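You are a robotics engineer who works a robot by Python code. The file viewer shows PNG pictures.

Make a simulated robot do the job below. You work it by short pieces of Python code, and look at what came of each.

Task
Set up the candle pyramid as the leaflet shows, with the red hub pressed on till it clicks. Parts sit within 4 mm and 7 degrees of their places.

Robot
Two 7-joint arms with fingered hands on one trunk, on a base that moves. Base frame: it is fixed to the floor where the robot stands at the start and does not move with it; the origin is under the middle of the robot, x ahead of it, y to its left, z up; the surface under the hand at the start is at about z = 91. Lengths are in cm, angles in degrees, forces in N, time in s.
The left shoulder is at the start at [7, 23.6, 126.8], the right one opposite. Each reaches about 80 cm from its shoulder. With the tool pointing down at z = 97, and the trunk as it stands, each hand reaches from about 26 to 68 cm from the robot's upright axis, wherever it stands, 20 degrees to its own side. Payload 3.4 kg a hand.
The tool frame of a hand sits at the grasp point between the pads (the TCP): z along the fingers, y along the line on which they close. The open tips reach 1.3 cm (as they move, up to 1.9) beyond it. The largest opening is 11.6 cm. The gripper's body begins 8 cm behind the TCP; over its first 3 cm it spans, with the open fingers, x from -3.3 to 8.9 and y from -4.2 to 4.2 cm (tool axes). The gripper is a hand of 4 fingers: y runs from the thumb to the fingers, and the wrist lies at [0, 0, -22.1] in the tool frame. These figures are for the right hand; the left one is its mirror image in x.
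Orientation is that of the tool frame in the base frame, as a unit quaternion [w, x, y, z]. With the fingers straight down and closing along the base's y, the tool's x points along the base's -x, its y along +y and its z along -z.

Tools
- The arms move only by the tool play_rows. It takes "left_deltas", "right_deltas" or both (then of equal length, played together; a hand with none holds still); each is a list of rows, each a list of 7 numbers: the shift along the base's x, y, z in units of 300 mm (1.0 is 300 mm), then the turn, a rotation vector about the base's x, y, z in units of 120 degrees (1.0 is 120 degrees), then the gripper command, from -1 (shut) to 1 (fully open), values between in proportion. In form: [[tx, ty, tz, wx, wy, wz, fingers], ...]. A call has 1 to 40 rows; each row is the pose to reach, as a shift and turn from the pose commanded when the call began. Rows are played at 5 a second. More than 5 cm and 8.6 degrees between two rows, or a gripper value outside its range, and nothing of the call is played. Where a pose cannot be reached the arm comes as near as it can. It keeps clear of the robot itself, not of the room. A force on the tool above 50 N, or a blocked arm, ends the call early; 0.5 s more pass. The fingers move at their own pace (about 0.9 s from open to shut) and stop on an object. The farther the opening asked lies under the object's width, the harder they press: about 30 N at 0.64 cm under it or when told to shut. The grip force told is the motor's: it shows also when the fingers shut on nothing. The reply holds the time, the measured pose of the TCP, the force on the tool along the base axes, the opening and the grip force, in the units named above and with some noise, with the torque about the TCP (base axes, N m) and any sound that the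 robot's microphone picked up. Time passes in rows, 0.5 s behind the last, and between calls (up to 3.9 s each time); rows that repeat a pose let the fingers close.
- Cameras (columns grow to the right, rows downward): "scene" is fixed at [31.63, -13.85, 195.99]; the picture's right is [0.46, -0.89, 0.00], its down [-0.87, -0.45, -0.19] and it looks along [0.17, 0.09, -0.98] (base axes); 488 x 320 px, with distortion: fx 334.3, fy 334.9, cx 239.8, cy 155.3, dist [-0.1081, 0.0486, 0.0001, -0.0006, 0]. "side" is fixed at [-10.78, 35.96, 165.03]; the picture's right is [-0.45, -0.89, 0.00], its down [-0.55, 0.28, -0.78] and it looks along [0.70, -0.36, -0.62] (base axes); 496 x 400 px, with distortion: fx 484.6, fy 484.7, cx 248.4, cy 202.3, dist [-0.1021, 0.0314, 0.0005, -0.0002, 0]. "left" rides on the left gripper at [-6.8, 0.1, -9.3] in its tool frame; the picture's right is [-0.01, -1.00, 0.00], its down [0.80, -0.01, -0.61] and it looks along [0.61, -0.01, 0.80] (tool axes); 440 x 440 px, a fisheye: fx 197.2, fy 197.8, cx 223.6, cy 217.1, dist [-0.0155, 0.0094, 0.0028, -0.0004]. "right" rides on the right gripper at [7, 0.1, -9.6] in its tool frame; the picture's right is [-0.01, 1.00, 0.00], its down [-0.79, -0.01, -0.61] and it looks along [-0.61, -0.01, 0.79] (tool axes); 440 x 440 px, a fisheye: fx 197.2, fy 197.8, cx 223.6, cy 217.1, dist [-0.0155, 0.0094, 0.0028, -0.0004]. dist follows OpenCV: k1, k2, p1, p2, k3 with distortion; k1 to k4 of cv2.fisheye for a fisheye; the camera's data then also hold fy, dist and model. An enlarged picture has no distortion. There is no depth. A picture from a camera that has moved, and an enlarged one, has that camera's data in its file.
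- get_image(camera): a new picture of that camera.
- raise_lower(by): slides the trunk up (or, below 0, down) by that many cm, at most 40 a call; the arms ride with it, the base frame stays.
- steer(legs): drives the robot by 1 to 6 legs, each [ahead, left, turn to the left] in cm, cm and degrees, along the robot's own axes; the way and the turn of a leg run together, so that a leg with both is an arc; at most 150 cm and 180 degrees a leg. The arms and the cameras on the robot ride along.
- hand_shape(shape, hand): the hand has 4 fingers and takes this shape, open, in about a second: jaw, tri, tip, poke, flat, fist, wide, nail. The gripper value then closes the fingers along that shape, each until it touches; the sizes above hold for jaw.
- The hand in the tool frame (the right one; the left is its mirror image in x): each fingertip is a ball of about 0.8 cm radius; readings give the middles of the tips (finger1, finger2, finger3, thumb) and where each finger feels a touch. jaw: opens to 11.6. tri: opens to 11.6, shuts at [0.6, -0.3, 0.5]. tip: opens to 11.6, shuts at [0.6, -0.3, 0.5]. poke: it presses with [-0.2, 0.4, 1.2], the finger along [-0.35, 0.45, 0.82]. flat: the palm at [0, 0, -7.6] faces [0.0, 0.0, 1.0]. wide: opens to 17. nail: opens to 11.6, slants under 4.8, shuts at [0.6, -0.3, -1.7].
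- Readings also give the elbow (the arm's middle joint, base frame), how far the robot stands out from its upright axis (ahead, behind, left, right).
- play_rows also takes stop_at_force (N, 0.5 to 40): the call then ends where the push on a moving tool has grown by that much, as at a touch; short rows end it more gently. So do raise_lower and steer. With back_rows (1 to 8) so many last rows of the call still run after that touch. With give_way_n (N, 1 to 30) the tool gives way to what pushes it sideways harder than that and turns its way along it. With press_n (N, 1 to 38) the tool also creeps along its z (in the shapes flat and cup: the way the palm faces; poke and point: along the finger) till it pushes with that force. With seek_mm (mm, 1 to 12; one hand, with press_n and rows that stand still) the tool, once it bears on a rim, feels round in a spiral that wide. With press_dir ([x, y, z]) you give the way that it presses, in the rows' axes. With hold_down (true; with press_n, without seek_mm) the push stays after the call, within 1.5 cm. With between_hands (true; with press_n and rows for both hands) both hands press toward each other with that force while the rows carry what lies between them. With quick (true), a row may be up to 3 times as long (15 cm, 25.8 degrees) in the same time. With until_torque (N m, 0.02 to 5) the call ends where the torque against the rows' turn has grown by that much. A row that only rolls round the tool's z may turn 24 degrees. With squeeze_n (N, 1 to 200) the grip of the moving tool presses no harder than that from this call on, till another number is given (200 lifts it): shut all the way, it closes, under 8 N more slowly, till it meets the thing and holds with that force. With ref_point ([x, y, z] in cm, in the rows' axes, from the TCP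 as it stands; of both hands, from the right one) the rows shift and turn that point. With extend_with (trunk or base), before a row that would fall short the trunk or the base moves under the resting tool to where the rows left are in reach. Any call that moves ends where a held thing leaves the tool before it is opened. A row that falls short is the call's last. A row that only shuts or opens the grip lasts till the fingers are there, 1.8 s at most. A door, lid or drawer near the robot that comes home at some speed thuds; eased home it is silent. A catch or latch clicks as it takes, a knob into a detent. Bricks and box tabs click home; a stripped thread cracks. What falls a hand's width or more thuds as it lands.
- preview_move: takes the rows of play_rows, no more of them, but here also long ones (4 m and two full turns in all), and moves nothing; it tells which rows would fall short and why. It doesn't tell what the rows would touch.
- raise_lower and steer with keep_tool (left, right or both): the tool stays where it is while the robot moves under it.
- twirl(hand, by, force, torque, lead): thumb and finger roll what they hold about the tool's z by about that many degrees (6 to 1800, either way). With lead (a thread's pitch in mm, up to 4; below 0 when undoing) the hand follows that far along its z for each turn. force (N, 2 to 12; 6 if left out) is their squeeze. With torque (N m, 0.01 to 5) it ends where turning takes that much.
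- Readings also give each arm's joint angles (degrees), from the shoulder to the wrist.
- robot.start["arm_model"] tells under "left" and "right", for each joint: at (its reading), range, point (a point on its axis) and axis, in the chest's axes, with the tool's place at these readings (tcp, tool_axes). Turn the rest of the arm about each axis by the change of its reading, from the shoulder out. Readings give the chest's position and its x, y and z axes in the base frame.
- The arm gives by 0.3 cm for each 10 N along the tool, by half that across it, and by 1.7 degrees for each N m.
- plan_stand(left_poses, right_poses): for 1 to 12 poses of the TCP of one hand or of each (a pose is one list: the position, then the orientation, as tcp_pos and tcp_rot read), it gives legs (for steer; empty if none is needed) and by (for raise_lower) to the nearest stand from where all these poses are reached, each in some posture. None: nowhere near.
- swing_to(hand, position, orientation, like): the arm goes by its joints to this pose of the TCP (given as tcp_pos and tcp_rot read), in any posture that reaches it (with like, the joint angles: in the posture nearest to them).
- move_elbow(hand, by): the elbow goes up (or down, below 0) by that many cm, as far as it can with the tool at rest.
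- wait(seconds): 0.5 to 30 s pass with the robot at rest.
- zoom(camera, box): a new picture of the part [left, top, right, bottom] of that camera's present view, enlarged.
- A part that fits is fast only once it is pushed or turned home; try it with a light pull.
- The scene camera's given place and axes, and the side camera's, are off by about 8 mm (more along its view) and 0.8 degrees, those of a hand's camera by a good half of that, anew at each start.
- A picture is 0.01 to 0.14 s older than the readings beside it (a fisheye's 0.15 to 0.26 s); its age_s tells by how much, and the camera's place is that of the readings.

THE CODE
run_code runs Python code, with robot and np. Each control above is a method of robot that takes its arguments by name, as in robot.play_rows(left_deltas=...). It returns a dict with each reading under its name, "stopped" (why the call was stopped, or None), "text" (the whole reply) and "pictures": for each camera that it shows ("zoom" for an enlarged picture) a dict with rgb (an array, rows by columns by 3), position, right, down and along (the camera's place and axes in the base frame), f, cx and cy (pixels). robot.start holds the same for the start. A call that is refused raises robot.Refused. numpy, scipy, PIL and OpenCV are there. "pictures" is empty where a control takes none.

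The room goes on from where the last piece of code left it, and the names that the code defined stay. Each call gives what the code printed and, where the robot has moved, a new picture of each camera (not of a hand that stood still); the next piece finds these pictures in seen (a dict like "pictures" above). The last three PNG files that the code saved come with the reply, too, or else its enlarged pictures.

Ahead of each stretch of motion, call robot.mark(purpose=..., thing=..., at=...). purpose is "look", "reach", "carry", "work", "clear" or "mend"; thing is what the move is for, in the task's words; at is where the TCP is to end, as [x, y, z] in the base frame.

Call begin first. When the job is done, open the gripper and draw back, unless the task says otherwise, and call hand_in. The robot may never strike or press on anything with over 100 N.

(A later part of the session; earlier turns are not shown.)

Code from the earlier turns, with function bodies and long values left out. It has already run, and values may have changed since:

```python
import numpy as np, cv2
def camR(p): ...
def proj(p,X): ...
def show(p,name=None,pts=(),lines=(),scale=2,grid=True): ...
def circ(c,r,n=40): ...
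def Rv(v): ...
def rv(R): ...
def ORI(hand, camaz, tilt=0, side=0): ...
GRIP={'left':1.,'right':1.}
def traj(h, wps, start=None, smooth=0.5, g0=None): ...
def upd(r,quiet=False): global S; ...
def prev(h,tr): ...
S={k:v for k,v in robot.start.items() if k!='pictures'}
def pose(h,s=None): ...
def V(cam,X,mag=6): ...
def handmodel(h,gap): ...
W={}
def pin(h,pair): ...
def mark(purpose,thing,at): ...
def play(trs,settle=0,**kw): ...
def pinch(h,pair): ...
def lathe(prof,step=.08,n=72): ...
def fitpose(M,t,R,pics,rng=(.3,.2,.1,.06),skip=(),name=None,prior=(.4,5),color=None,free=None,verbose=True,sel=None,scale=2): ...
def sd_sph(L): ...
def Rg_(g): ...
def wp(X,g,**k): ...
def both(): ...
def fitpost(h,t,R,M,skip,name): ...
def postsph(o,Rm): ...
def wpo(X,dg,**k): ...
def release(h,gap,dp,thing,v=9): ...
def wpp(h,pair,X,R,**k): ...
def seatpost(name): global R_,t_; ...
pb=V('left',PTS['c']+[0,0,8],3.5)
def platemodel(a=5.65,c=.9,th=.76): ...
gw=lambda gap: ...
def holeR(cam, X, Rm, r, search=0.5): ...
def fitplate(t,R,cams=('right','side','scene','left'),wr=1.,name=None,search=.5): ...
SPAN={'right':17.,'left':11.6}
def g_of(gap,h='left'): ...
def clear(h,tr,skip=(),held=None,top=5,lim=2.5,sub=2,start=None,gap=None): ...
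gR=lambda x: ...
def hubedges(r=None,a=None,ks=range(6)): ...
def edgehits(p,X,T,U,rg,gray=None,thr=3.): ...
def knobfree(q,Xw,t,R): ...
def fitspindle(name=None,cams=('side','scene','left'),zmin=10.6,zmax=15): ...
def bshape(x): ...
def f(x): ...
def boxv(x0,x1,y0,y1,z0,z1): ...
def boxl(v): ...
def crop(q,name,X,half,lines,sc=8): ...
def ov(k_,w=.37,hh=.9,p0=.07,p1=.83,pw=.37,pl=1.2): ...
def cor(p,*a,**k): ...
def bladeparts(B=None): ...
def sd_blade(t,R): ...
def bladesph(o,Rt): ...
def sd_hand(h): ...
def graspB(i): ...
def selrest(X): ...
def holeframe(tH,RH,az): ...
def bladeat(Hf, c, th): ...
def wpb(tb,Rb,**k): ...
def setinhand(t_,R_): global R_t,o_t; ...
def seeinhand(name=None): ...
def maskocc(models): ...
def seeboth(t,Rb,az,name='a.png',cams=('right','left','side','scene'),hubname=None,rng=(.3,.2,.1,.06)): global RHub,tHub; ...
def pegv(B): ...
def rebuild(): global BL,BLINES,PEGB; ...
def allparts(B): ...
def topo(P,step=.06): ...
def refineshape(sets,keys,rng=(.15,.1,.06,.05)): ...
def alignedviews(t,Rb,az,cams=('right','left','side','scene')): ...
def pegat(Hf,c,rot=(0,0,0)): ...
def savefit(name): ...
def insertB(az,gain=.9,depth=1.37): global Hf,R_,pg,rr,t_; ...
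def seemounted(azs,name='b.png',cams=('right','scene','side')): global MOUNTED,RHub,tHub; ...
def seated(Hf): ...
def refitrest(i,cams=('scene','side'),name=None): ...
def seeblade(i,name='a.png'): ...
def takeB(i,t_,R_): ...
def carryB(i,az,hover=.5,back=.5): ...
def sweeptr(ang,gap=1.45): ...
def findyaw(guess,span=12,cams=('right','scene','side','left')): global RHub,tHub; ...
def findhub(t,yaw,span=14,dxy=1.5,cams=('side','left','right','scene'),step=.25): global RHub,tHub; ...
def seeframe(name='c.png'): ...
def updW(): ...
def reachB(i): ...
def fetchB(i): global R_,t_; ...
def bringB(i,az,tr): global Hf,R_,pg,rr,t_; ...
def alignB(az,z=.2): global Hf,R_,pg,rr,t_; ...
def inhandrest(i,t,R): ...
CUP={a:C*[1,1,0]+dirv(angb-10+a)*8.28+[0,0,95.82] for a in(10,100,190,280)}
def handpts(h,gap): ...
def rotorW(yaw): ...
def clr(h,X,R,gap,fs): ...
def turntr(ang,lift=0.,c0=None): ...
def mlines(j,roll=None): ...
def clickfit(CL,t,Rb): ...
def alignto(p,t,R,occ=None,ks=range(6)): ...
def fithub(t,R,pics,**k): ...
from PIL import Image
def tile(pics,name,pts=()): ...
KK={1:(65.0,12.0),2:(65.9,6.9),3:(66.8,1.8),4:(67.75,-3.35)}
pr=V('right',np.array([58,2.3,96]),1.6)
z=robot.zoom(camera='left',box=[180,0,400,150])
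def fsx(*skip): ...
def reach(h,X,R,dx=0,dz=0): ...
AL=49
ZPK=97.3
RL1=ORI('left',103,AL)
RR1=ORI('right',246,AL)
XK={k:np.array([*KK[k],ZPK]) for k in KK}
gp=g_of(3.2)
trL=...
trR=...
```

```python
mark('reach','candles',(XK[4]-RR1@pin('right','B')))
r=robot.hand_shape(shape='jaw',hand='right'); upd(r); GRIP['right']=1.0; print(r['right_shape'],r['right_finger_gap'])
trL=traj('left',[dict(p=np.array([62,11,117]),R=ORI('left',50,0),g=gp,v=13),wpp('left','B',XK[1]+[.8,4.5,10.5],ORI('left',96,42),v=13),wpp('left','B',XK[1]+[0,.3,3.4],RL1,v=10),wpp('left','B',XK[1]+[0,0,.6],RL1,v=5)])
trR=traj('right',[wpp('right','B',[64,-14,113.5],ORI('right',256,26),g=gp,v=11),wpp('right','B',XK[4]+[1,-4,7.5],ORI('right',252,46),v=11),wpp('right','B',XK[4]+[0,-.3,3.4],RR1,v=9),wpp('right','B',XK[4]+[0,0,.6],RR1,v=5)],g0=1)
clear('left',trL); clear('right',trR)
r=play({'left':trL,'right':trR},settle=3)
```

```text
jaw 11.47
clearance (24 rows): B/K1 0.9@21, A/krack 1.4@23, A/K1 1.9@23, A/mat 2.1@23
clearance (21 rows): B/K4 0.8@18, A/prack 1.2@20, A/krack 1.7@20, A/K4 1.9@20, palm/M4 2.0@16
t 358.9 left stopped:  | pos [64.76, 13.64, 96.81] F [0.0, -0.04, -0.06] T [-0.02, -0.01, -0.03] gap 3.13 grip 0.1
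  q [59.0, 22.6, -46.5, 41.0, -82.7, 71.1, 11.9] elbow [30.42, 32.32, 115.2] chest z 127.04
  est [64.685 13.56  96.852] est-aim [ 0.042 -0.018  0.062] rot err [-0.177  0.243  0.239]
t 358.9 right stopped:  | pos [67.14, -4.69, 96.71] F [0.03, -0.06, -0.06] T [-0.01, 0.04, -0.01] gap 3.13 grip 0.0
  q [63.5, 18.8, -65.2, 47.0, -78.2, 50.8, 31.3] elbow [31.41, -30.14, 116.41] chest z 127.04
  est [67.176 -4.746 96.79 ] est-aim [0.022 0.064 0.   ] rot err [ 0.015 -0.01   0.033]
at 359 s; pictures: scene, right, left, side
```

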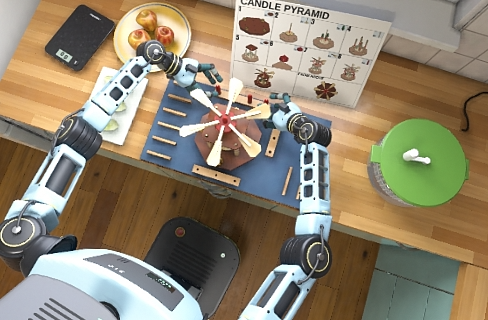

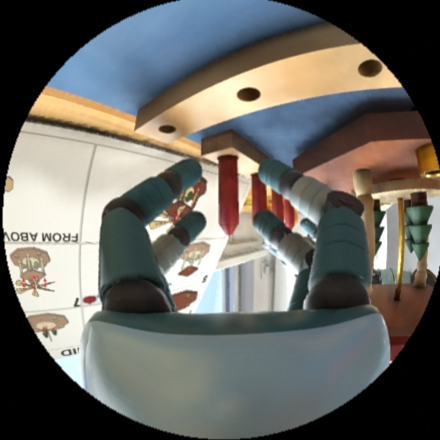

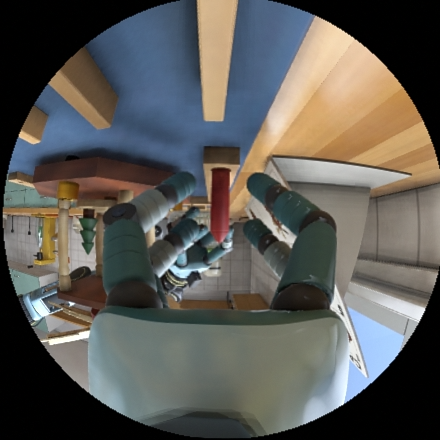

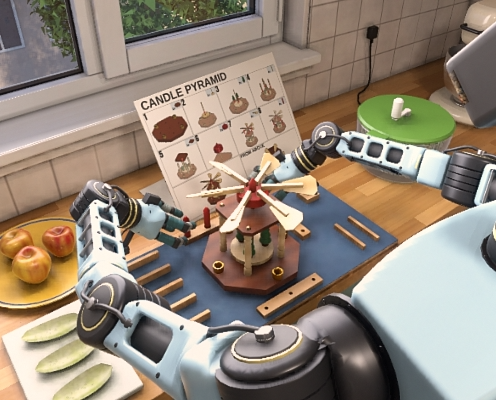

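```python
pL=V('left',XK[1]-[0,0,1.5],4); pR=V('right',XK[4]-[0,0,1.5],4)
def cl(k):
    x,y=XK[k][:2]; return [circ([x,y,z],.7) for z in (93.36,97.75)]
show(pL,'a.png',pts=[np.array([*XK[1][:2],98.85]),pinch('left','B')],lines=cl(1))
show(pR,'b.png',pts=[np.array([*XK[4][:2],98.85]),pinch('right','B')],lines=cl(4))
pS=V('scene',np.array([66.3,4.3,96]),6); show(pS,'c.png',pts=[np.array([*XK[k][:2],98.85]) for k in XK]+[pinch('left','B'),pinch('right','B')])
print(pinch('left','B'),pinch('right','B'))
```

```text
[65.053 12.017 97.965] [67.821 -3.295 97.901]
at 359 s; pictures: a.png, b.png, c.png
```

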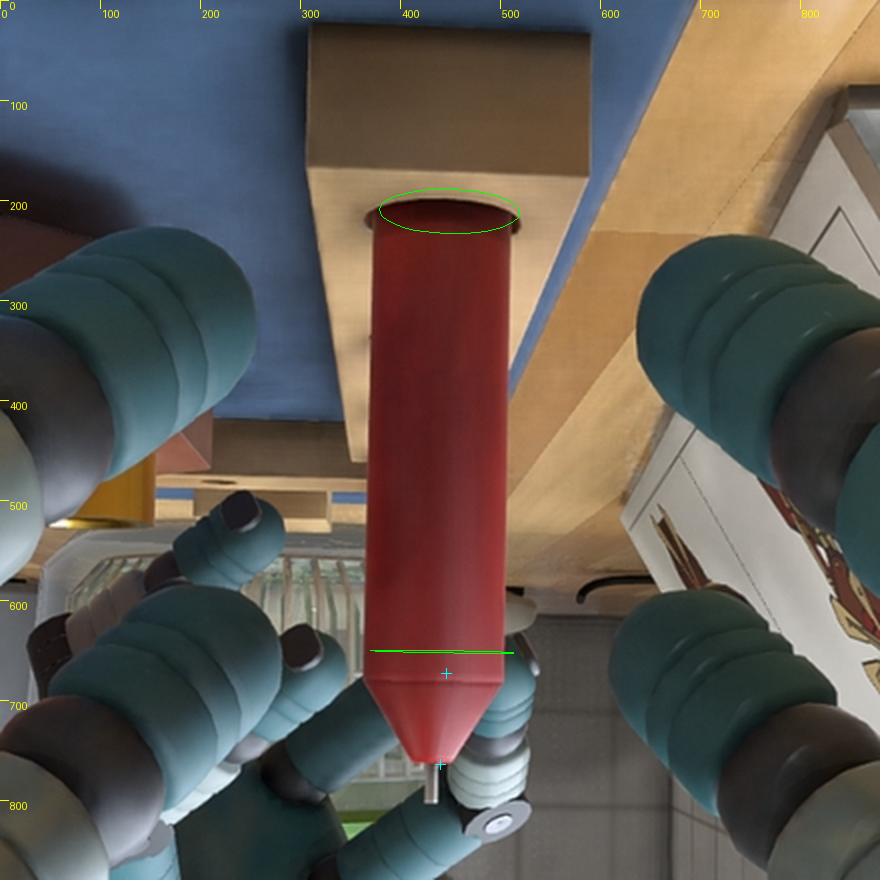

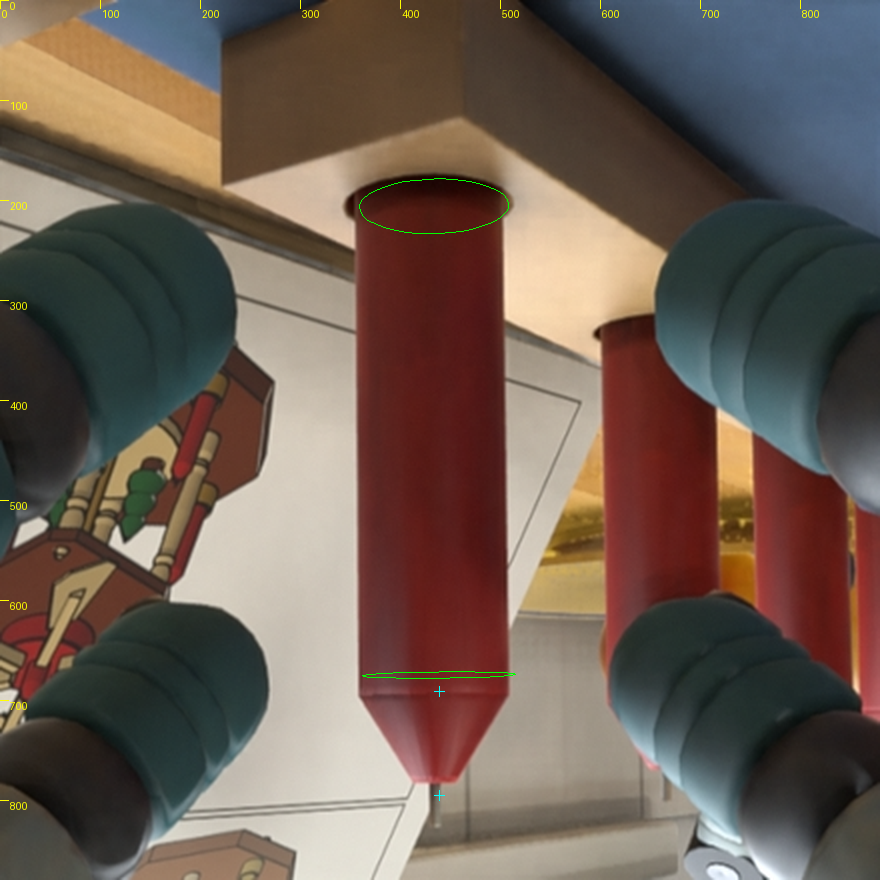

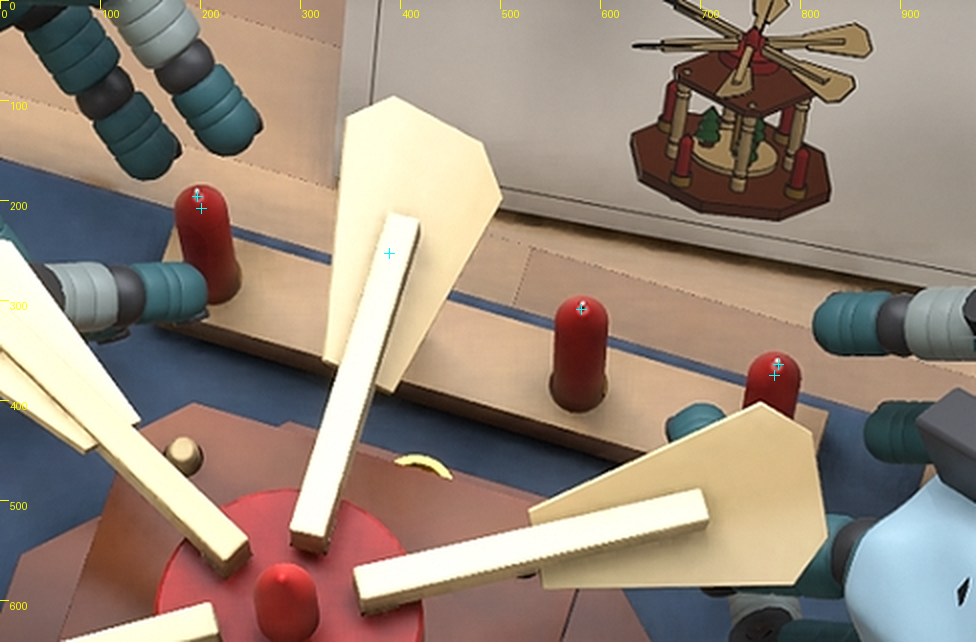

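```python
for p in (pL,pR):
    q=cor(p); print(q['f'],q['cx'],q['cy'],q['position'],p['position'],p['rgb'].shape,{k:q[k] for k in ('right','down','along')})
def raypt(p,uv,X):
    # point where the pixel ray passes the vertical axis through X
    q=cor(p); d=camR(q)@np.array([(uv[0]/2-q['cx'])/q['f'],(uv[1]/2-q['cy'])/q['f'],1]); o=np.array(q['position'])
    s=((X[:2]-o[:2])@d[:2])/(d[:2]@d[:2]); return o+s*d
for p,k,L in ((pL,1,[(364,682),(504,682),(412,762),(450,762),(431,802),(365,220),(521,222)]),(pR,4,[(359,695),(509,695),(414,782),(458,782),(436,826),(345,205),(512,203)])):
    P=[raypt(p,uv,XK[k]) for uv in L]
    print(k,'shoulder z',P[0][2],'dia',np.linalg.norm(P[0]-P[1]),'top z',P[2][2],'dia',np.linalg.norm(P[2]-P[3]),'wick',P[4][2],'hole z',(P[5]+P[6])/2,np.linalg.norm(P[5]-P[6]))
```

```text
731.3 230.7 286.9 [61.927 26.047 97.976] [61.92 24.61 97.9 ] (440, 440, 3) {'right': array([ 0.974,  0.228, -0.016]), 'down': array([ 0.031, -0.063,  0.997]), 'along': array([ 0.226, -0.972, -0.069])}
721.0 197.0 323.7 [ 62.726 -15.613  98.291] [ 62.34 -15.5   97.88] (440, 440, 3) {'right': array([-0.912,  0.411,  0.008]), 'down': array([0.032, 0.051, 0.998]), 'along': array([ 0.41,  0.91, -0.06])}
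1 shoulder z 98.06176551915766 dia 1.3662308199795656 top z 98.83141590793319 dia 0.37020227290624663 wick 99.215381060209 hole z [64.935 12.059 93.466] 1.555255343703293
4 shoulder z 97.93091222819947 dia 1.374488474219793 top z 98.73120925814598 dia 0.40269834155541206 wick 99.13347462957674 hole z [67.826 -3.421 93.347] 1.5611021392420241
at 359 s; pictures: none, as the robot has not moved
```

```python
CM=lathe([(0,.69),(5.85,.69),(6.62,.2)])
def tipc(h,pair='B'):
    p,R=pose(h); g=S[h+'_finger_gap']; x=pin(h,pair)
    return [p+R@(x+[0,s*(g/2+.8),0]) for s in (1,-1)]
def ballring(p,X,r=.8):
    o=np.array(cor(p)['position']); d=(X-o)/np.linalg.norm(X-o); a=np.cross(d,[.3,.1,1]); a/=np.linalg.norm(a); b=np.cross(d,a); t=np.linspace(0,2*np.pi,40)
    return X+r*(np.cos(t)[:,None]*a+np.sin(t)[:,None]*b)
def closeup(p,X,half,lines=(),pts=(),sc=5):
    q=cor(p); uv=proj(q,np.array([X]))[0]; k=q['f']/((X-q['position'])@camR(q)[:,2]); hw=int(half*k)
    x0,y0=int(uv[0])-hw,int(uv[1])-hw; s=600/(2*hw)
    im=cv2.warpAffine(p['rgb'],np.array([[s,0,-x0*s+(s-1)/2],[0,s,-y0*s+(s-1)/2]]),(600,600),flags=cv2.INTER_CUBIC)
    f=lambda P:(proj(q,np.atleast_2d(P))-[x0,y0])*s+(s-1)/2
    for L in lines:
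        for u in f(L): cv2.circle(im,(int(round(u[0])),int(round(u[1]))),1,(0,255,0),-1)
    for P in pts:
        u=f(P)[0]; cv2.drawMarker(im,(int(round(u[0])),int(round(u[1]))),(0,255,255),cv2.MARKER_CROSS,10,1)
    return im
def sheet(ims,name):
    Image.fromarray(np.hstack(ims)).save(name); savefit(name)
KP={}
ims=[]
for h,k in (('left',1),('right',4)):
    pics=[V(h,XK[k]-[0,0,1.5],4),V('scene',XK[k],6),V('side',XK[k],6)]
    KP[k]=fitpose(CM,np.array([*XK[k][:2],92.15]),np.eye(3),pics,rng=(.25,.15,.08),skip=['K%d'%k],name='b%d.png'%k,prior=(.2,1.5),sel=lambda X:X[:,2]>1.5)
    t,R=KP[k]; print(k,'axis at pinch height',t+R[:,2]*5.2,'pinch',pinch(h,'B'),'tilt',rv(R))
    ims.append(closeup(pics[1],XK[k],3.5,lines=[ballring(pics[1],X) for X in tipc(h)+tipc(h,'A')],pts=[t+R[:,2]*7.0]))
    if k==1: ims.append(closeup(pics[2],XK[k],3.5,lines=[ballring(pics[2],X) for X in tipc(h)+tipc(h,'A')],pts=[t+R[:,2]*7.0]))
sheet(ims,'a.png')
```

```text
fit [64.912 12.054 92.197] axis [ 0.002 -0.006  1.   ] tilt 0.4 n [221, 42, 49] med [0.006, 0.051, 0.02]
1 axis at pinch height [64.924 12.023 97.397] pinch [65.053 12.017 97.965] tilt [ 0.335  0.138 -0.   ]
fit [67.859 -3.358 92.101] axis [0.005 0.014 1.   ] tilt 0.8 n [238, 42, 6] med [0.004, 0.026, 0.033]
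4 axis at pinch height [67.883 -3.287 97.3  ] pinch [67.821 -3.295 97.901] tilt [-0.782  0.271 -0.001]
at 359 s; pictures: b1.png, b4.png, a.png
```

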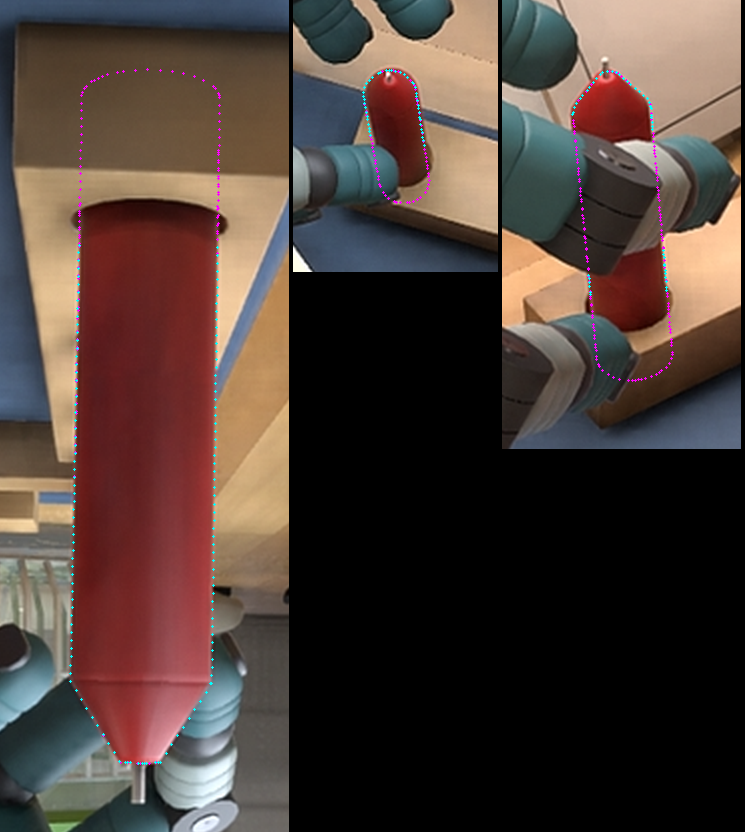

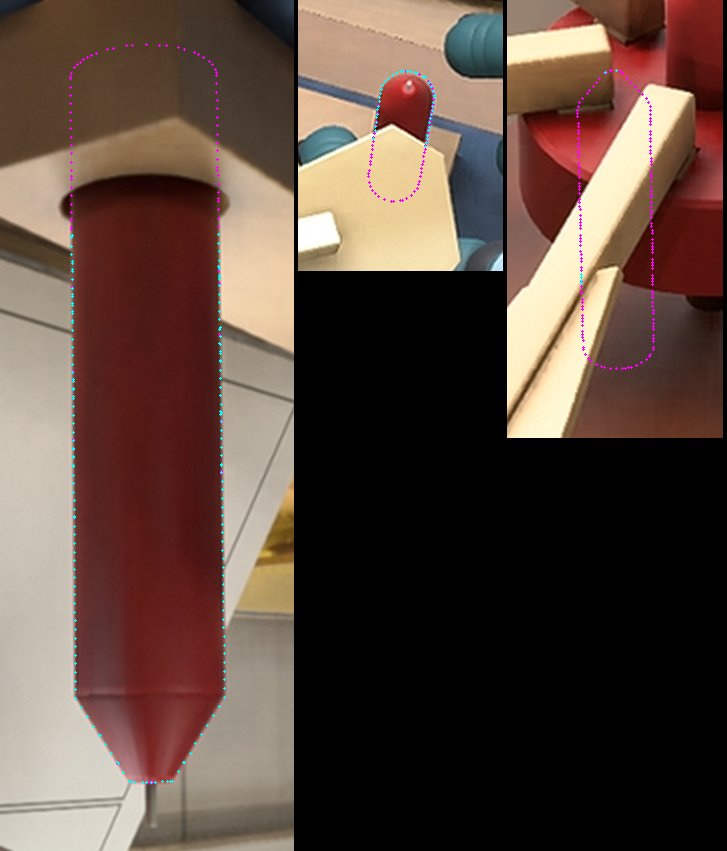

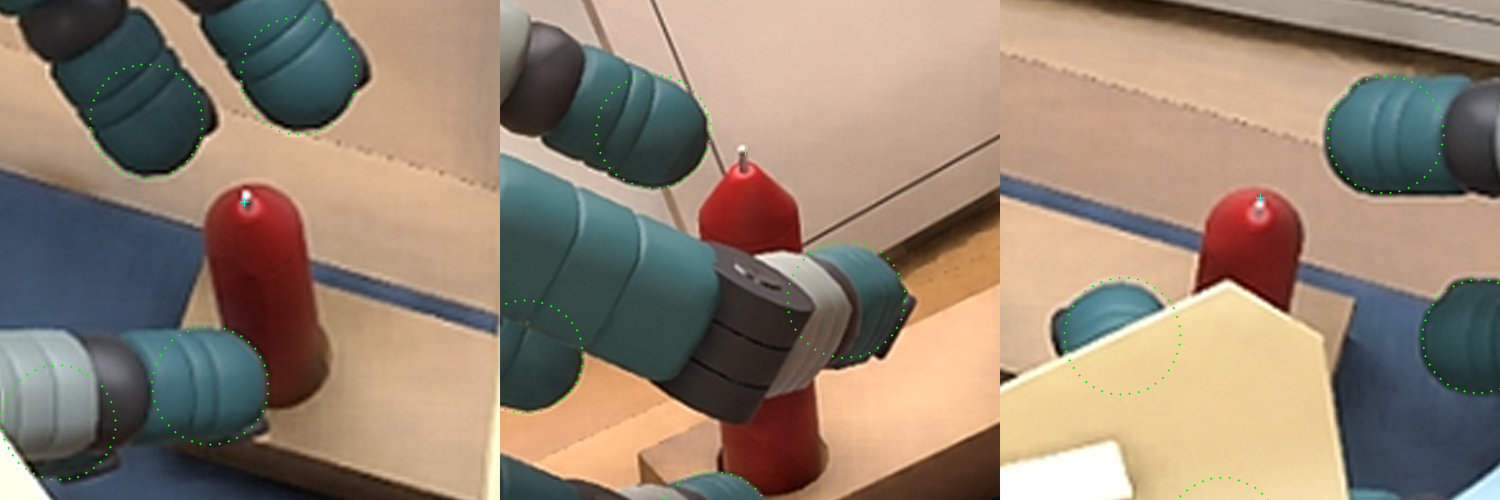

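```python
def closeN(tg,sq=6.5,gap=2.3):
    T={}
    for h,target in tg.items():
        p,R=pose(h); dl=np.array(target)-pinch(h,'B'); dl[:2]*=.85
        tr=traj(h,[dict(p=p+dl,g=g_of(gap),t=.4)],smooth=.2); T[h]=tr+[(tr[-1][0],R,tr[-1][2])]+[(tr[-1][0],R,-1)]*2
    r=play(T,squeeze_n=sq)
    for h in tg: print(h,'tips',r[h+'_fingertips'],r.get(h+'_touch'))
    return r
mark('reach','candles',(XK[1]-RL1@pin('left','B')))
r=closeN({'left':[64.924,12.023,97.42],'right':[67.883,-3.287,97.33]})
```

```text
t 361.4 left stopped:  | pos [64.55, 13.52, 96.2] F [-0.04, -0.05, 0.02] T [0.0, -0.03, 0.01] gap 0.36 grip 6.5
  q [58.5, 22.5, -46.5, 40.8, -82.7, 70.7, 11.4] elbow [30.14, 32.19, 114.95] chest z 127.04
  | left_touch: [-, [1.79, 0.81, 0.4], [1.92, -0.67, 0.52], -]
  | right_touch: [-, [-1.94, 0.7, 0.48], [-1.9, -0.56, 0.42], -]
  est [64.583 13.556 96.294] est-aim [ 0.008 -0.008 -0.013] rot err [-0.016  0.021  0.036]
t 361.4 right stopped:  | pos [67.18, -4.78, 96.11] F [0.08, -0.08, -0.1] T [-0.04, -0.01, -0.01] gap 0.18 grip 6.7
  q [63.2, 18.0, -64.9, 45.2, -77.8, 50.7, 29.7] elbow [31.8, -29.78, 116.08] chest z 127.04
  | left_touch: [-, [1.79, 0.81, 0.4], [1.92, -0.67, 0.52], -]
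  | right_touch: [-, [-1.94, 0.7, 0.48], [-1.9, -0.56, 0.42], -]
  est [67.225 -4.738 96.204] est-aim [-0.004  0.001 -0.015] rot err [-0.003  0.005  0.004]
left tips [[-1.86, 0.55, 0.37], [1.94, 1.35, 0.37], [1.86, -1.23, 0.53], [-1.92, -0.67, 0.4]] [None, [1.79, 0.81, 0.4], [1.92, -0.67, 0.52], None]
right tips [[1.95, 0.74, 0.41], [-1.95, 1.29, 0.51], [-1.9, -1.26, 0.54], [1.88, -0.5, 0.37]] [None, [-1.94, 0.7, 0.48], [-1.9, -0.56, 0.42], None]
at 361 s; pictures: scene, right, left, side
```

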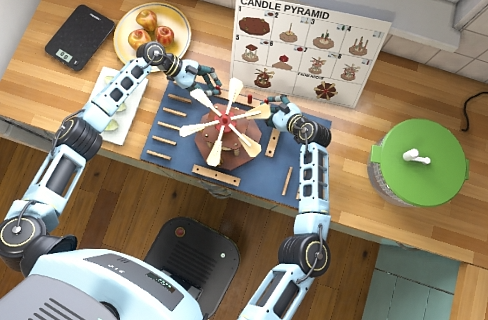

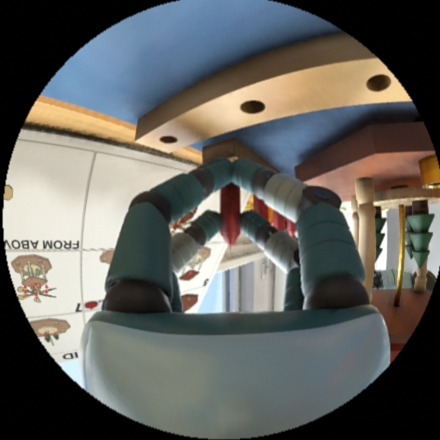

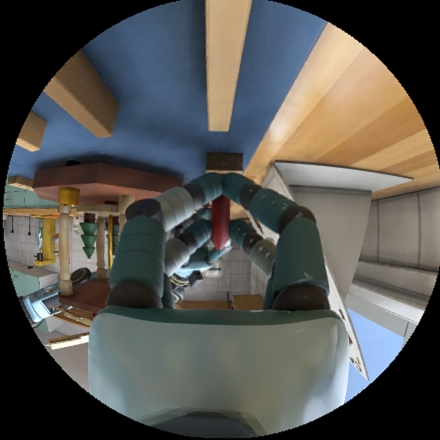

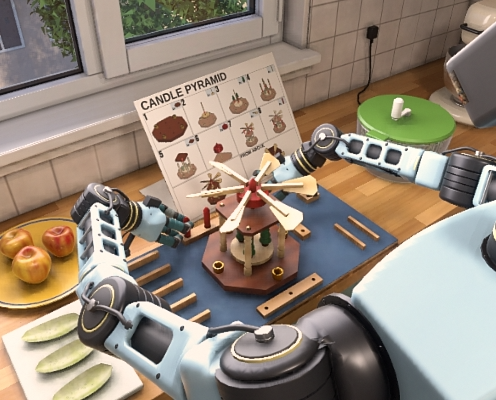

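```python
INH={}
def seecandle(h,t,R,cams,name,skip=(),lo=0.,mag=4,prior=(.2,2),rng=(.25,.15,.08)):
    pics=[V(c,t+R[:,2]*3.,6 if c!=h else mag) for c in cams]
    t_,R_=fitpose(CM,t,R,pics,rng=rng,skip=list(skip),name=name,prior=prior,sel=lambda X:X[:,2]>=lo)
    p,Rh=pose(h); INH[h]=(Rh.T@(t_-p),Rh.T@R_); pb=pinch(h,'B'); s=(pb-t_)@R_[:,2]
    print(h,'bottom',t_,'tilt',rv(R_)[:2],'pinch at',round(s,2),'off axis',pb-t_-s*R_[:,2]); return t_,R_
def held(h):
    a,b=INH[h]; return [list(a+b[:,2]*z)+[.69] for z in np.arange(.69,6.3,.5)]
def cnow(h):
    p,Rh=pose(h); a,b=INH[h]; return p+Rh@a,Rh@b
KP[1]=seecandle('left',*KP[1],('left','scene','side'),'b1.png',['K1'],1.5)
KP[4]=seecandle('right',*KP[4],('right','scene'),'b4.png',['K4'],1.5)
W.pop('K1'); W.pop('K4')
def wpb(h,X,R,**k): return dict(p=np.array(X,float)-R@INH[h][0],R=R,**k)   # candle's bottom at X
def upright(h,psi):
    R=ORI(h,psi,AL); ax=R@INH[h][1][:,2]; return Rv(np.degrees(np.cross(ax,[0,0,1])))@R
HOV=.5
b1=KP[1][0]; b4=KP[4][0]
trL=traj('left',[wpb('left',b1+[0,0,1.7],pose('left')[1],v=4),wpb('left',[63,12.8,96],upright('left',102),v=8),wpb('left',[56,13,96.8],upright('left',101),v=9),wpb('left',CUP[100]+[0,0.05,HOV],upright('left',100),v=6)])
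clear('left',trL,held=held('left'),top=8,gap=1.0,skip=[('held','krack')]); prev('left',trL)
trR=traj('right',[wpb('right',b4+[0,0,1.7],pose('right')[1],v=4),wpb('right',[65,-7.5,96],upright('right',250),v=9),wpb('right',[54,-12.5,96.8],upright('right',245),v=12),wpb('right',[45,-6.5,96.8],upright('right',232),v=12),wpb('right',CUP[190]+[-.8,-1.2,HOV+.2],upright('right',226),v=9),wpb('right',CUP[190]+[0,0,HOV],upright('right',226),v=4)])
clear('right',trR,held=held('right'),top=8,gap=1.0,skip=[('held','krack')]); prev('right',trR)
```

```text
fit [64.952 12.01  92.166] axis [-0.019  0.002  1.   ] tilt 1.1 n [85, 38, 47] med [0.006, 0.013, 0.007]
left bottom [64.952 12.01  92.166] tilt [-0.123 -1.093] pinch at 5.24 off axis [ 0.101 -0.007  0.002]
fit [67.76  -3.317 92.164] axis [ 0.006 -0.006  1.   ] tilt 0.5 n [111, 30] med [0.005, 0.013]
right bottom [67.76  -3.317 92.164] tilt [0.361 0.332] pinch at 5.15 off axis [ 0.08   0.062 -0.   ]
clearance (15 rows): held/mat 0.1@0, held/cup100 0.5@14, A/krack 0.7@0, A/mat 1.7@0, held/base 1.9@14
15 rows; every row is in reach
clearance (23 rows): held/mat 0.1@0, held/cup190 0.5@22, A/krack 0.7@0, A/prack 1.1@0, block/M2 1.2@22, A/mat 1.6@0, B/plate 1.8@22, held/base 1.9@22
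23 rows; every row is in reach
at 361 s; pictures: scene, side, b1.png, b4.png
```

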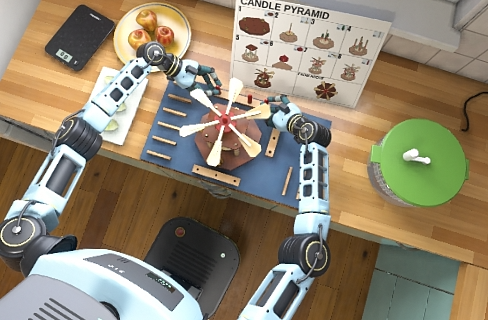

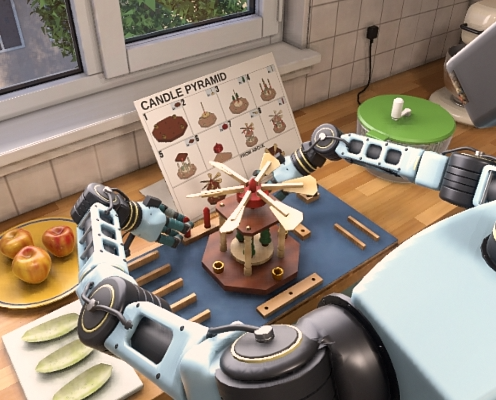

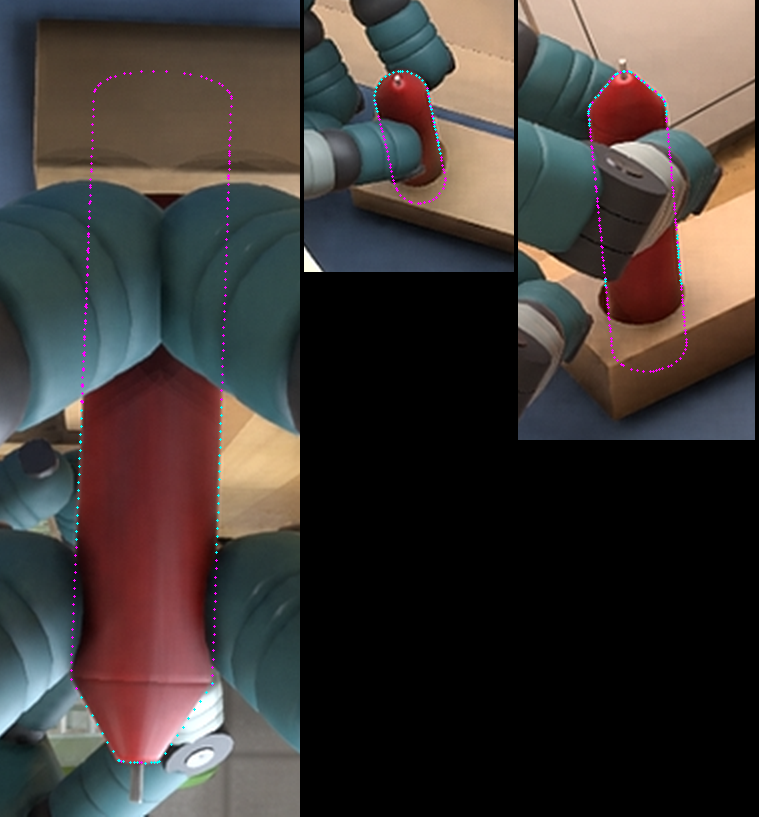

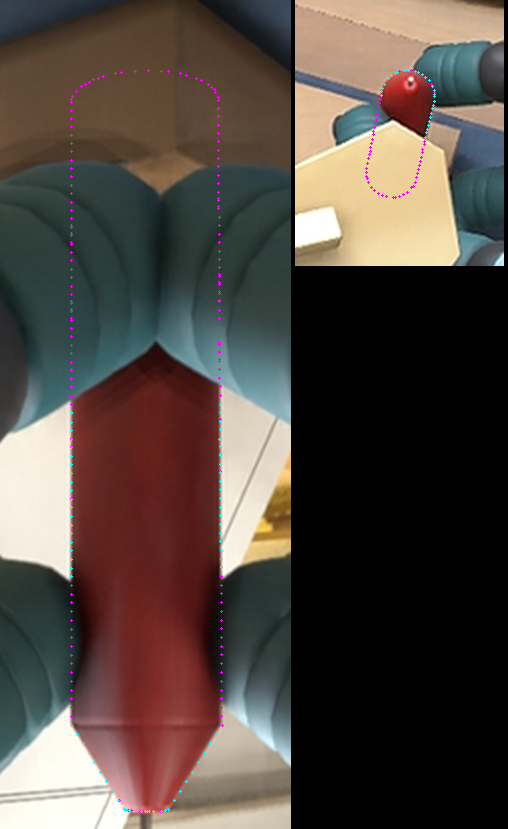

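```python
trL=traj('left',[wpb('left',b1+[0,0,2.4],pose('left')[1],v=4.5),wpb('left',[63,12.8,96.2],upright('left',102),v=7),wpb('left',[56,13,96.8],upright('left',101),v=7),wpb('left',CUP[100]+[0,0.05,HOV],upright('left',100),v=4)])
trR=traj('right',[wpb('right',b4+[0,0,2.4],pose('right')[1],v=4.5),wpb('right',[65,-7.5,96.2],upright('right',250),v=9),wpb('right',[54,-12.5,96.8],upright('right',245),v=12),wpb('right',[45,-6.5,96.8],upright('right',232),v=12),wpb('right',CUP[190]+[-.8,-1.2,HOV+.1],upright('right',226),v=9),wpb('right',CUP[190]+[0,0,HOV],upright('right',226),v=4)])
for h,tr,b in (('left',trL,b1),('right',trR,b4)):
    print([np.round(p+R@INH[h][0]-b,2).tolist() for p,R,g in tr[:5]]); clear(h,tr,held=held(h),top=7,gap=1.0,skip=[('held','krack'),('held','mat')])
ok=all(np.linalg.norm((p+R@INH[h][0]-b)[:2])<.06 or (p+R@INH[h][0]-b)[2]>1.6 for h,tr,b in (('left',trL,b1),('right',trR,b4)) for p,R,g in tr)
print(ok)
if ok:
    mark('carry','candles',trL[-1][0]); r=play({'left':trL,'right':trR},settle=4)
```

```text
[[-0.0, 0.0, 0.18], [-0.0, 0.0, 0.69], [-0.01, 0.0, 1.49], [-0.29, 0.12, 2.33], [-0.94, 0.38, 3.16]]
clearance (19 rows): held/cup100 0.5@18, A/krack 0.7@0, A/mat 1.7@0, held/base 1.9@18
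[[0.0, -0.0, 0.19], [0.0, -0.0, 0.71], [-0.01, -0.02, 1.53], [-0.29, -0.43, 2.29], [-0.91, -1.38, 2.93]]
clearance (24 rows): held/cup190 0.5@23, A/krack 0.7@0, A/prack 1.1@0, block/M2 1.2@23, A/mat 1.6@0, B/plate 1.8@23, held/base 1.9@23
True
t 368.3 left stopped:  | pos [51.57, 12.21, 100.46] F [0.09, -0.09, -0.15] T [-0.05, 0.0, 0.03] gap 0.34 grip 6.8
  q [42.4, 48.5, -46.8, 94.0, -80.4, 64.2, 35.5] elbow [21.66, 42.72, 114.01] chest z 126.97
  | left_touch: [-, [1.81, 0.78, 0.4], [1.89, -0.62, 0.54], -]
  | right_touch: [-, [-1.94, 0.69, 0.46], [-1.93, -0.61, 0.53], -]
  est [ 51.589  12.219 100.491] est-aim [0.    0.061 0.033] rot err [ 0.129 -0.076 -0.07 ]
t 368.3 right stopped:  | pos [44.14, -0.21, 100.26] F [-0.08, -0.06, 0.04] T [-0.01, 0.02, 0.05] gap 0.18 grip 6.5
  q [43.0, 44.3, -68.9, 129.0, -151.1, 57.2, 125.9] elbow [22.2, -40.79, 112.03] chest z 126.97
  | left_touch: [-, [1.81, 0.78, 0.4], [1.89, -0.62, 0.54], -]
  | right_touch: [-, [-1.94, 0.69, 0.46], [-1.93, -0.61, 0.53], -]
  est [ 44.113  -0.168 100.346] est-aim [ 0.025 -0.002 -0.019] rot err [-0.117 -0.002 -0.212]
at 368 s; pictures: scene, right, left, side
```

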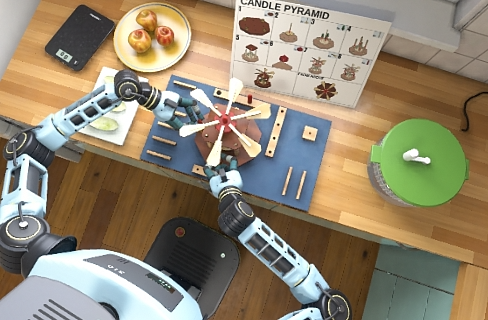

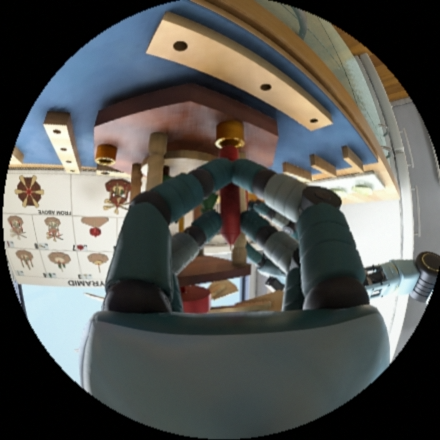

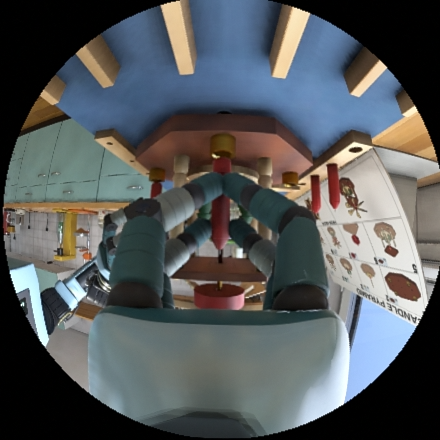

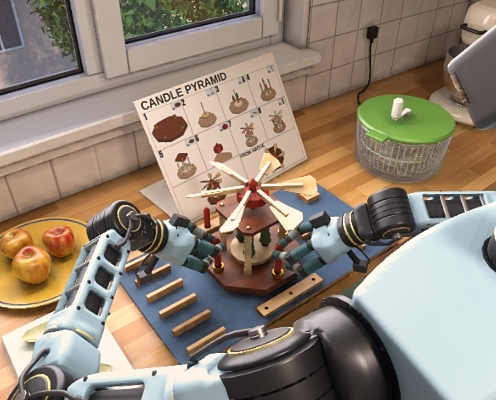

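```python
def cupview(h,c,cams,half=2.2):
    t,R=cnow(h); ims=[]; ps=[]
    for cm in cams:
        p=V(cm,CUP[c]+[0,0,.3],6); ps.append(p)
        ims.append(closeup(p,CUP[c]+[0,0,.3],half,lines=[circ(CUP[c],.8),circ(CUP[c],1.05),[t+R@[.69*np.cos(a),.69*np.sin(a),0] for a in np.linspace(0,6.28,30)]]))
    return ps,ims
psL,ims=cupview('left',100,('left','side','scene')); sheet(ims,'a.png')
psR,ims=cupview('right',190,('right','side','left')); sheet(ims,'b.png')
```

```text
at 368 s; pictures: a.png, b.png
```

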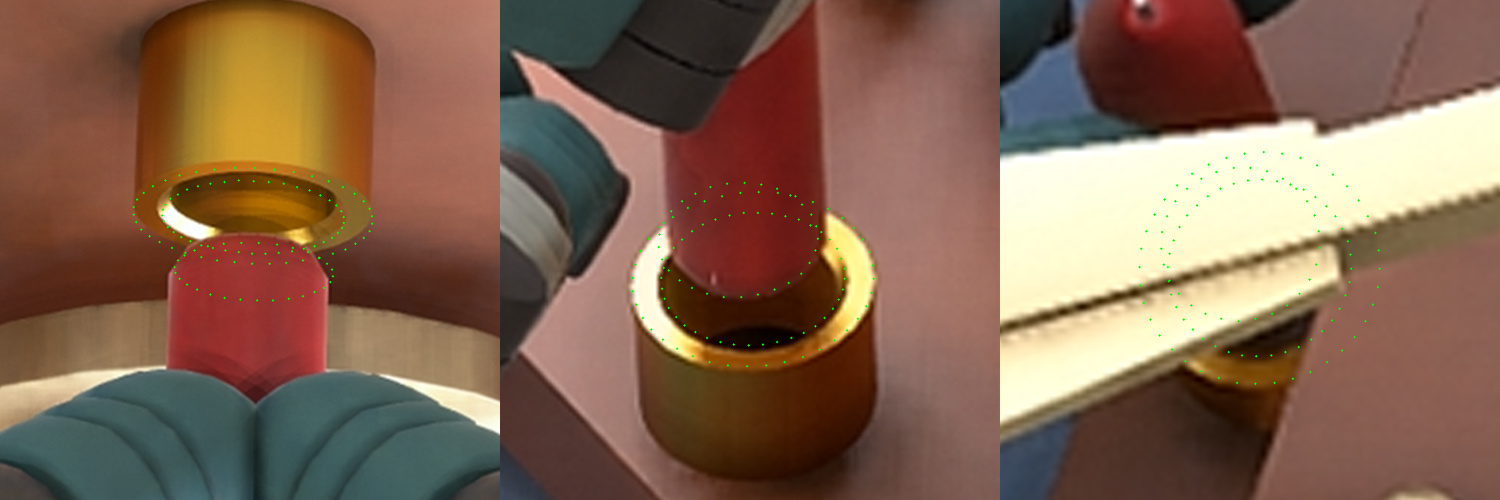

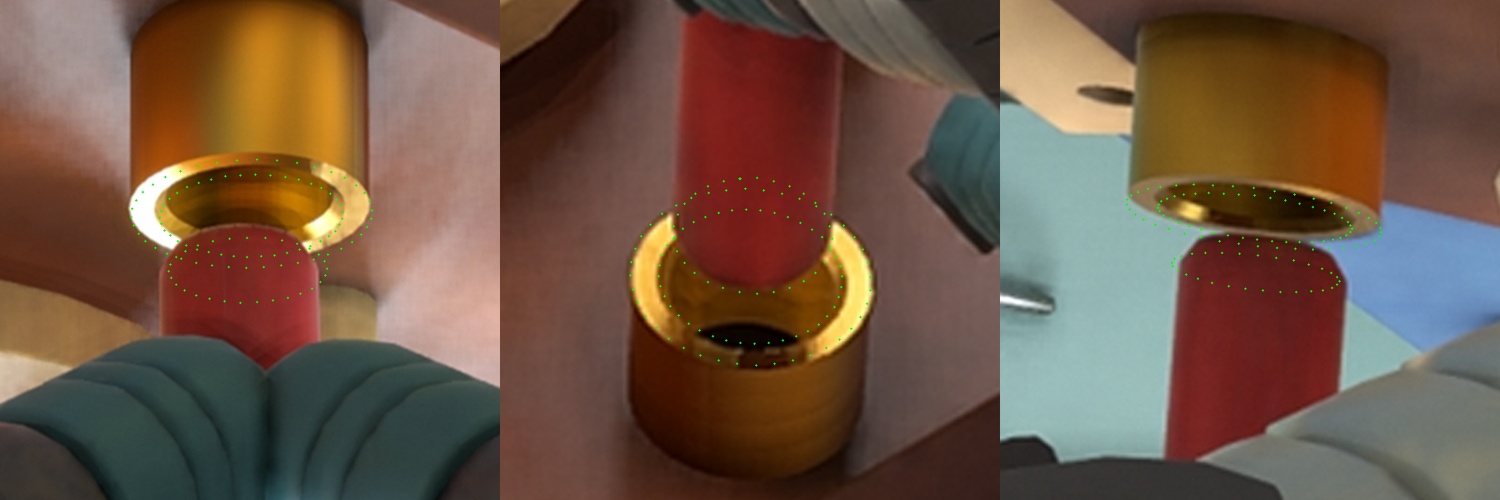

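```python
def lowerN(E,zend=94.25,gain=.85,f=2.5,v=1.4):
    T={}
    for h,e in E.items():
        p,R=pose(h); dl=-np.array([e[0],e[1],0])*gain; dz=zend-cnow(h)[0][2]
        T[h]=traj(h,[dict(p=p+dl+[0,0,-.2],t=.4),dict(p=p+dl+[0,0,dz],v=v)],smooth=.2)
    r=play(T,stop_at_force=f,settle=2)
    for h in E: print(h,'foot',cnow(h)[0])
    return r
print(cnow('left')[0],cnow('right')[0])
mark('carry','candles',pose('left')[0]-[0,0,2])
r=lowerN({'left':[-.06,.1],'right':[.045,-.05]})
```

```text
[51.795 10.677 96.35 ] [45.12   0.94  96.298]
t 370.9 left stopped: stopped in row 10 (right hand): the force on the tool changed by as much as was asked; the | pos [51.66, 11.97, 98.62] F [-0.8, 0.2, 1.4] T [0.0, -0.01, -0.01] gap 0.34 grip 6.5
  q [41.2, 47.4, -47.5, 92.1, -80.9, 62.9, 33.3] elbow [21.58, 42.28, 113.37] chest z 126.96
  | left_touch: [-, [1.82, 0.75, 0.37], [1.85, -0.65, 0.42], -]
  | right_touch: [-, [-1.85, 0.67, 0.45], [-1.92, -0.6, 0.41], -]
  est [51.735 12.088 98.643] est-aim [ 0.095 -0.046  0.252] rot err [ 0.006 -0.038  0.104]
t 370.9 right stopped: stopped in row 10 (right hand): the force on the tool changed by as much as was asked; the | pos [44.12, -0.1, 98.62] F [0.2, -0.3, 1.1] T [0.02, -0.01, 0.0] gap 0.18 grip 6.0
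  q [40.6, 44.0, -69.6, 127.4, -153.7, 55.0, 125.7] elbow [22.23, -40.69, 111.41] chest z 126.96
  | left_touch: [-, [1.82, 0.75, 0.37], [1.85, -0.65, 0.42], -]
  | right_touch: [-, [-1.85, 0.67, 0.45], [-1.92, -0.6, 0.41], -]
  est [44.061 -0.136 98.621] est-aim [-0.014 -0.01   0.323] rot err [0.056 0.001 0.007]
left foot [51.946 10.546 94.502]
right foot [45.068  0.976 94.574]
at 371 s; pictures: scene, right, left, side
```

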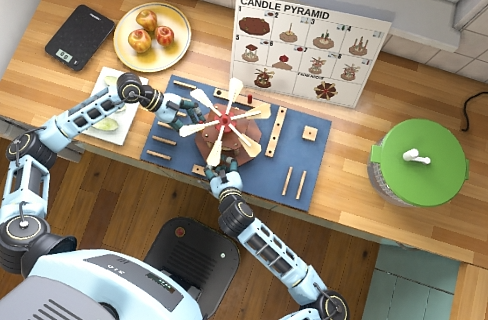

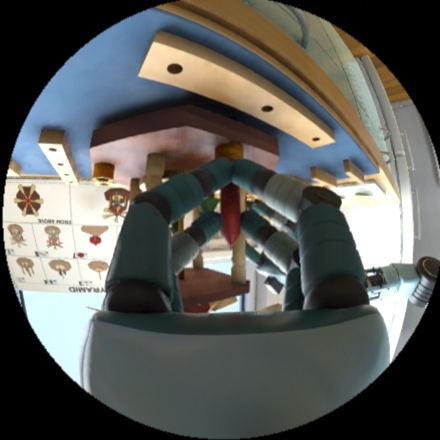

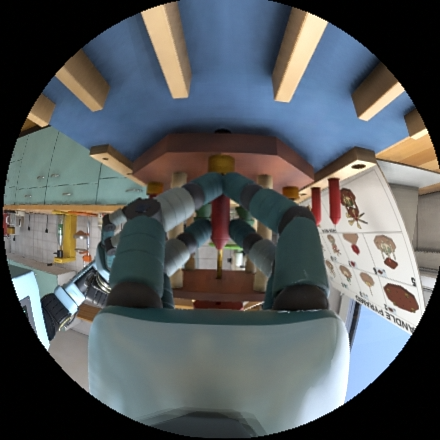

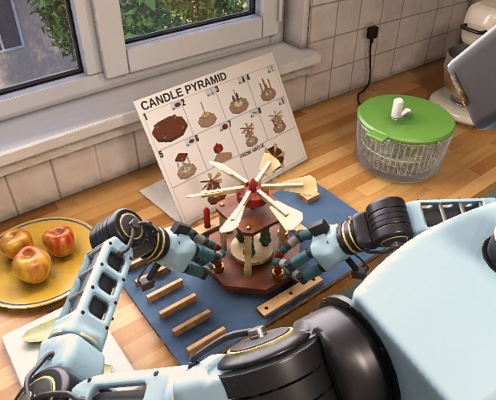

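```python
psL,ims=cupview('left',100,('left','side'),3.5); psR,ims2=cupview('right',190,('right','side'),3.5); sheet(ims+ims2,'a.png')
z=robot.zoom(camera='scene',box=[110,150,290,320]); pb=z['pictures']['zoom']; show(pb,'b.png')
pr2=V('right',np.array([30,0,30.]),2.5) if False else None
show(pr,'c.png')
print(robot.start.get('stands out'), S['stands out'])
for dx,dz in ((8.5,0),(7,-8),(6.5,-12),(6,-12)):
    print(dx,dz,reach('left',np.array([*CUP[10][:2],99.6]),ORI('left',58,AL),dx,dz),reach('right',np.array([*KK[3],97.35]),ORI('right',274,AL),dx,dz),reach('right',np.array([*CUP[280][:2],99.6]),ORI('right',277,AL),dx,dz))
```

```text
Traceback (most recent call last):
  File "code184", line 2, in <module>
    z=robot.zoom(camera='scene',box=[110,150,290,320]); pb=z['pictures']['zoom']; show(pb,'b.png')
                                                                                  ~~~~^^^^^^^^^^^^
  File "code119", line 3, in cor
    def cor(p,*a,**k): return p['q'] if 'q' in p else _cor0(p,*a,**k)
                                                      ~~~~~^^^^^^^^^^
KeyError: 'cam'
at 371 s; pictures: a.png
```

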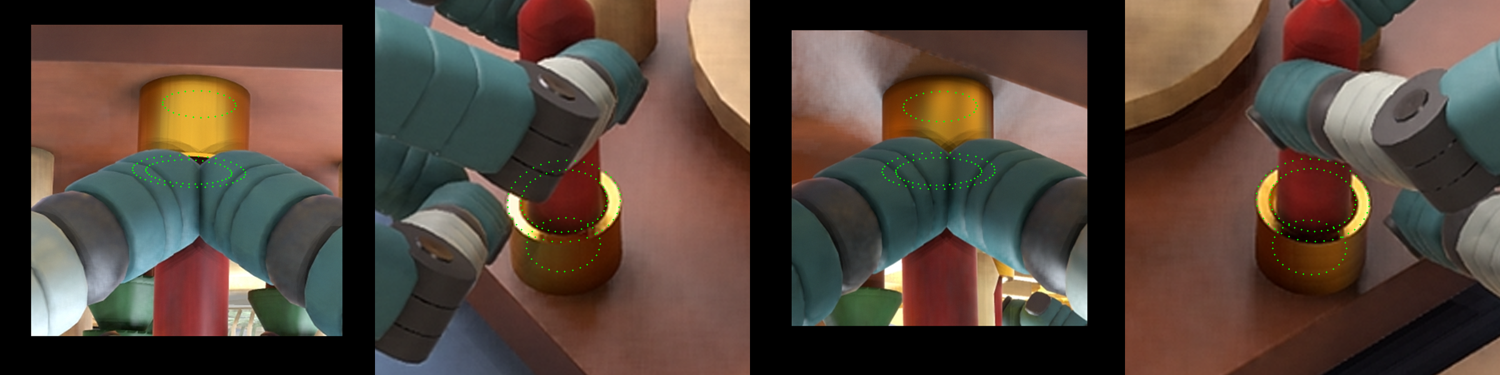

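```python
pb=V('scene',np.array([24,0,25.]),2.2); show(pb,'b.png')
show(pr,'c.png')
print(robot.start.get('stands out'), S['stands out'])
for dx,dz in ((8.5,0),(7,-8),(6.5,-12),(6,-12)):
    print(dx,dz,reach('left',np.array([*CUP[10][:2],99.6]),ORI('left',58,AL),dx,dz),reach('right',np.array([*KK[3],97.35]),ORI('right',274,AL),dx,dz),reach('right',np.array([*CUP[280][:2],99.6]),ORI('right',277,AL),dx,dz))
im=robot.get_image(camera='right')['pictures']['right']['rgb']; Image.fromarray(im).resize((880,880),Image.BICUBIC).save('a.png')
```

```text
[59.5, 26.3, 49.6, 41.7] [56.8, 26.3, 50.0, 47.6]
8.5 0 (array([ 70,   7, -62,  25, -74,  97, -18]), 0.01) (array([ 59,  11, -52,  44, -84,  73,  11]), 0.0) (array([ 44,  43, -52,  93, -78,  70,  24]), 0.01)
7 -8 (array([ 79,   7, -67,  23, -66, 102, -13]), 0.0) (array([ 66,  12, -50,  47, -85,  79,  18]), 0.01) (array([ 52,  43, -49,  94, -75,  77,  32]), 0.0)
6.5 -12 (array([ 85,   4, -71,  17, -61, 105, -13]), 0.01) (array([ 70,  12, -50,  46, -84,  82,  21]), 0.0) (array([ 56,  42, -47,  94, -74,  80,  35]), 0.01)
6 -12 (array([ 86,   1, -71,  11, -63, 106, -15]), 0.3) (array([ 71,  10, -50,  43, -83,  82,  19]), 0.01) (array([ 57,  41, -47,  92, -74,  81,  35]), 0.01)
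at 371 s; pictures: b.png, c.png, a.png
```

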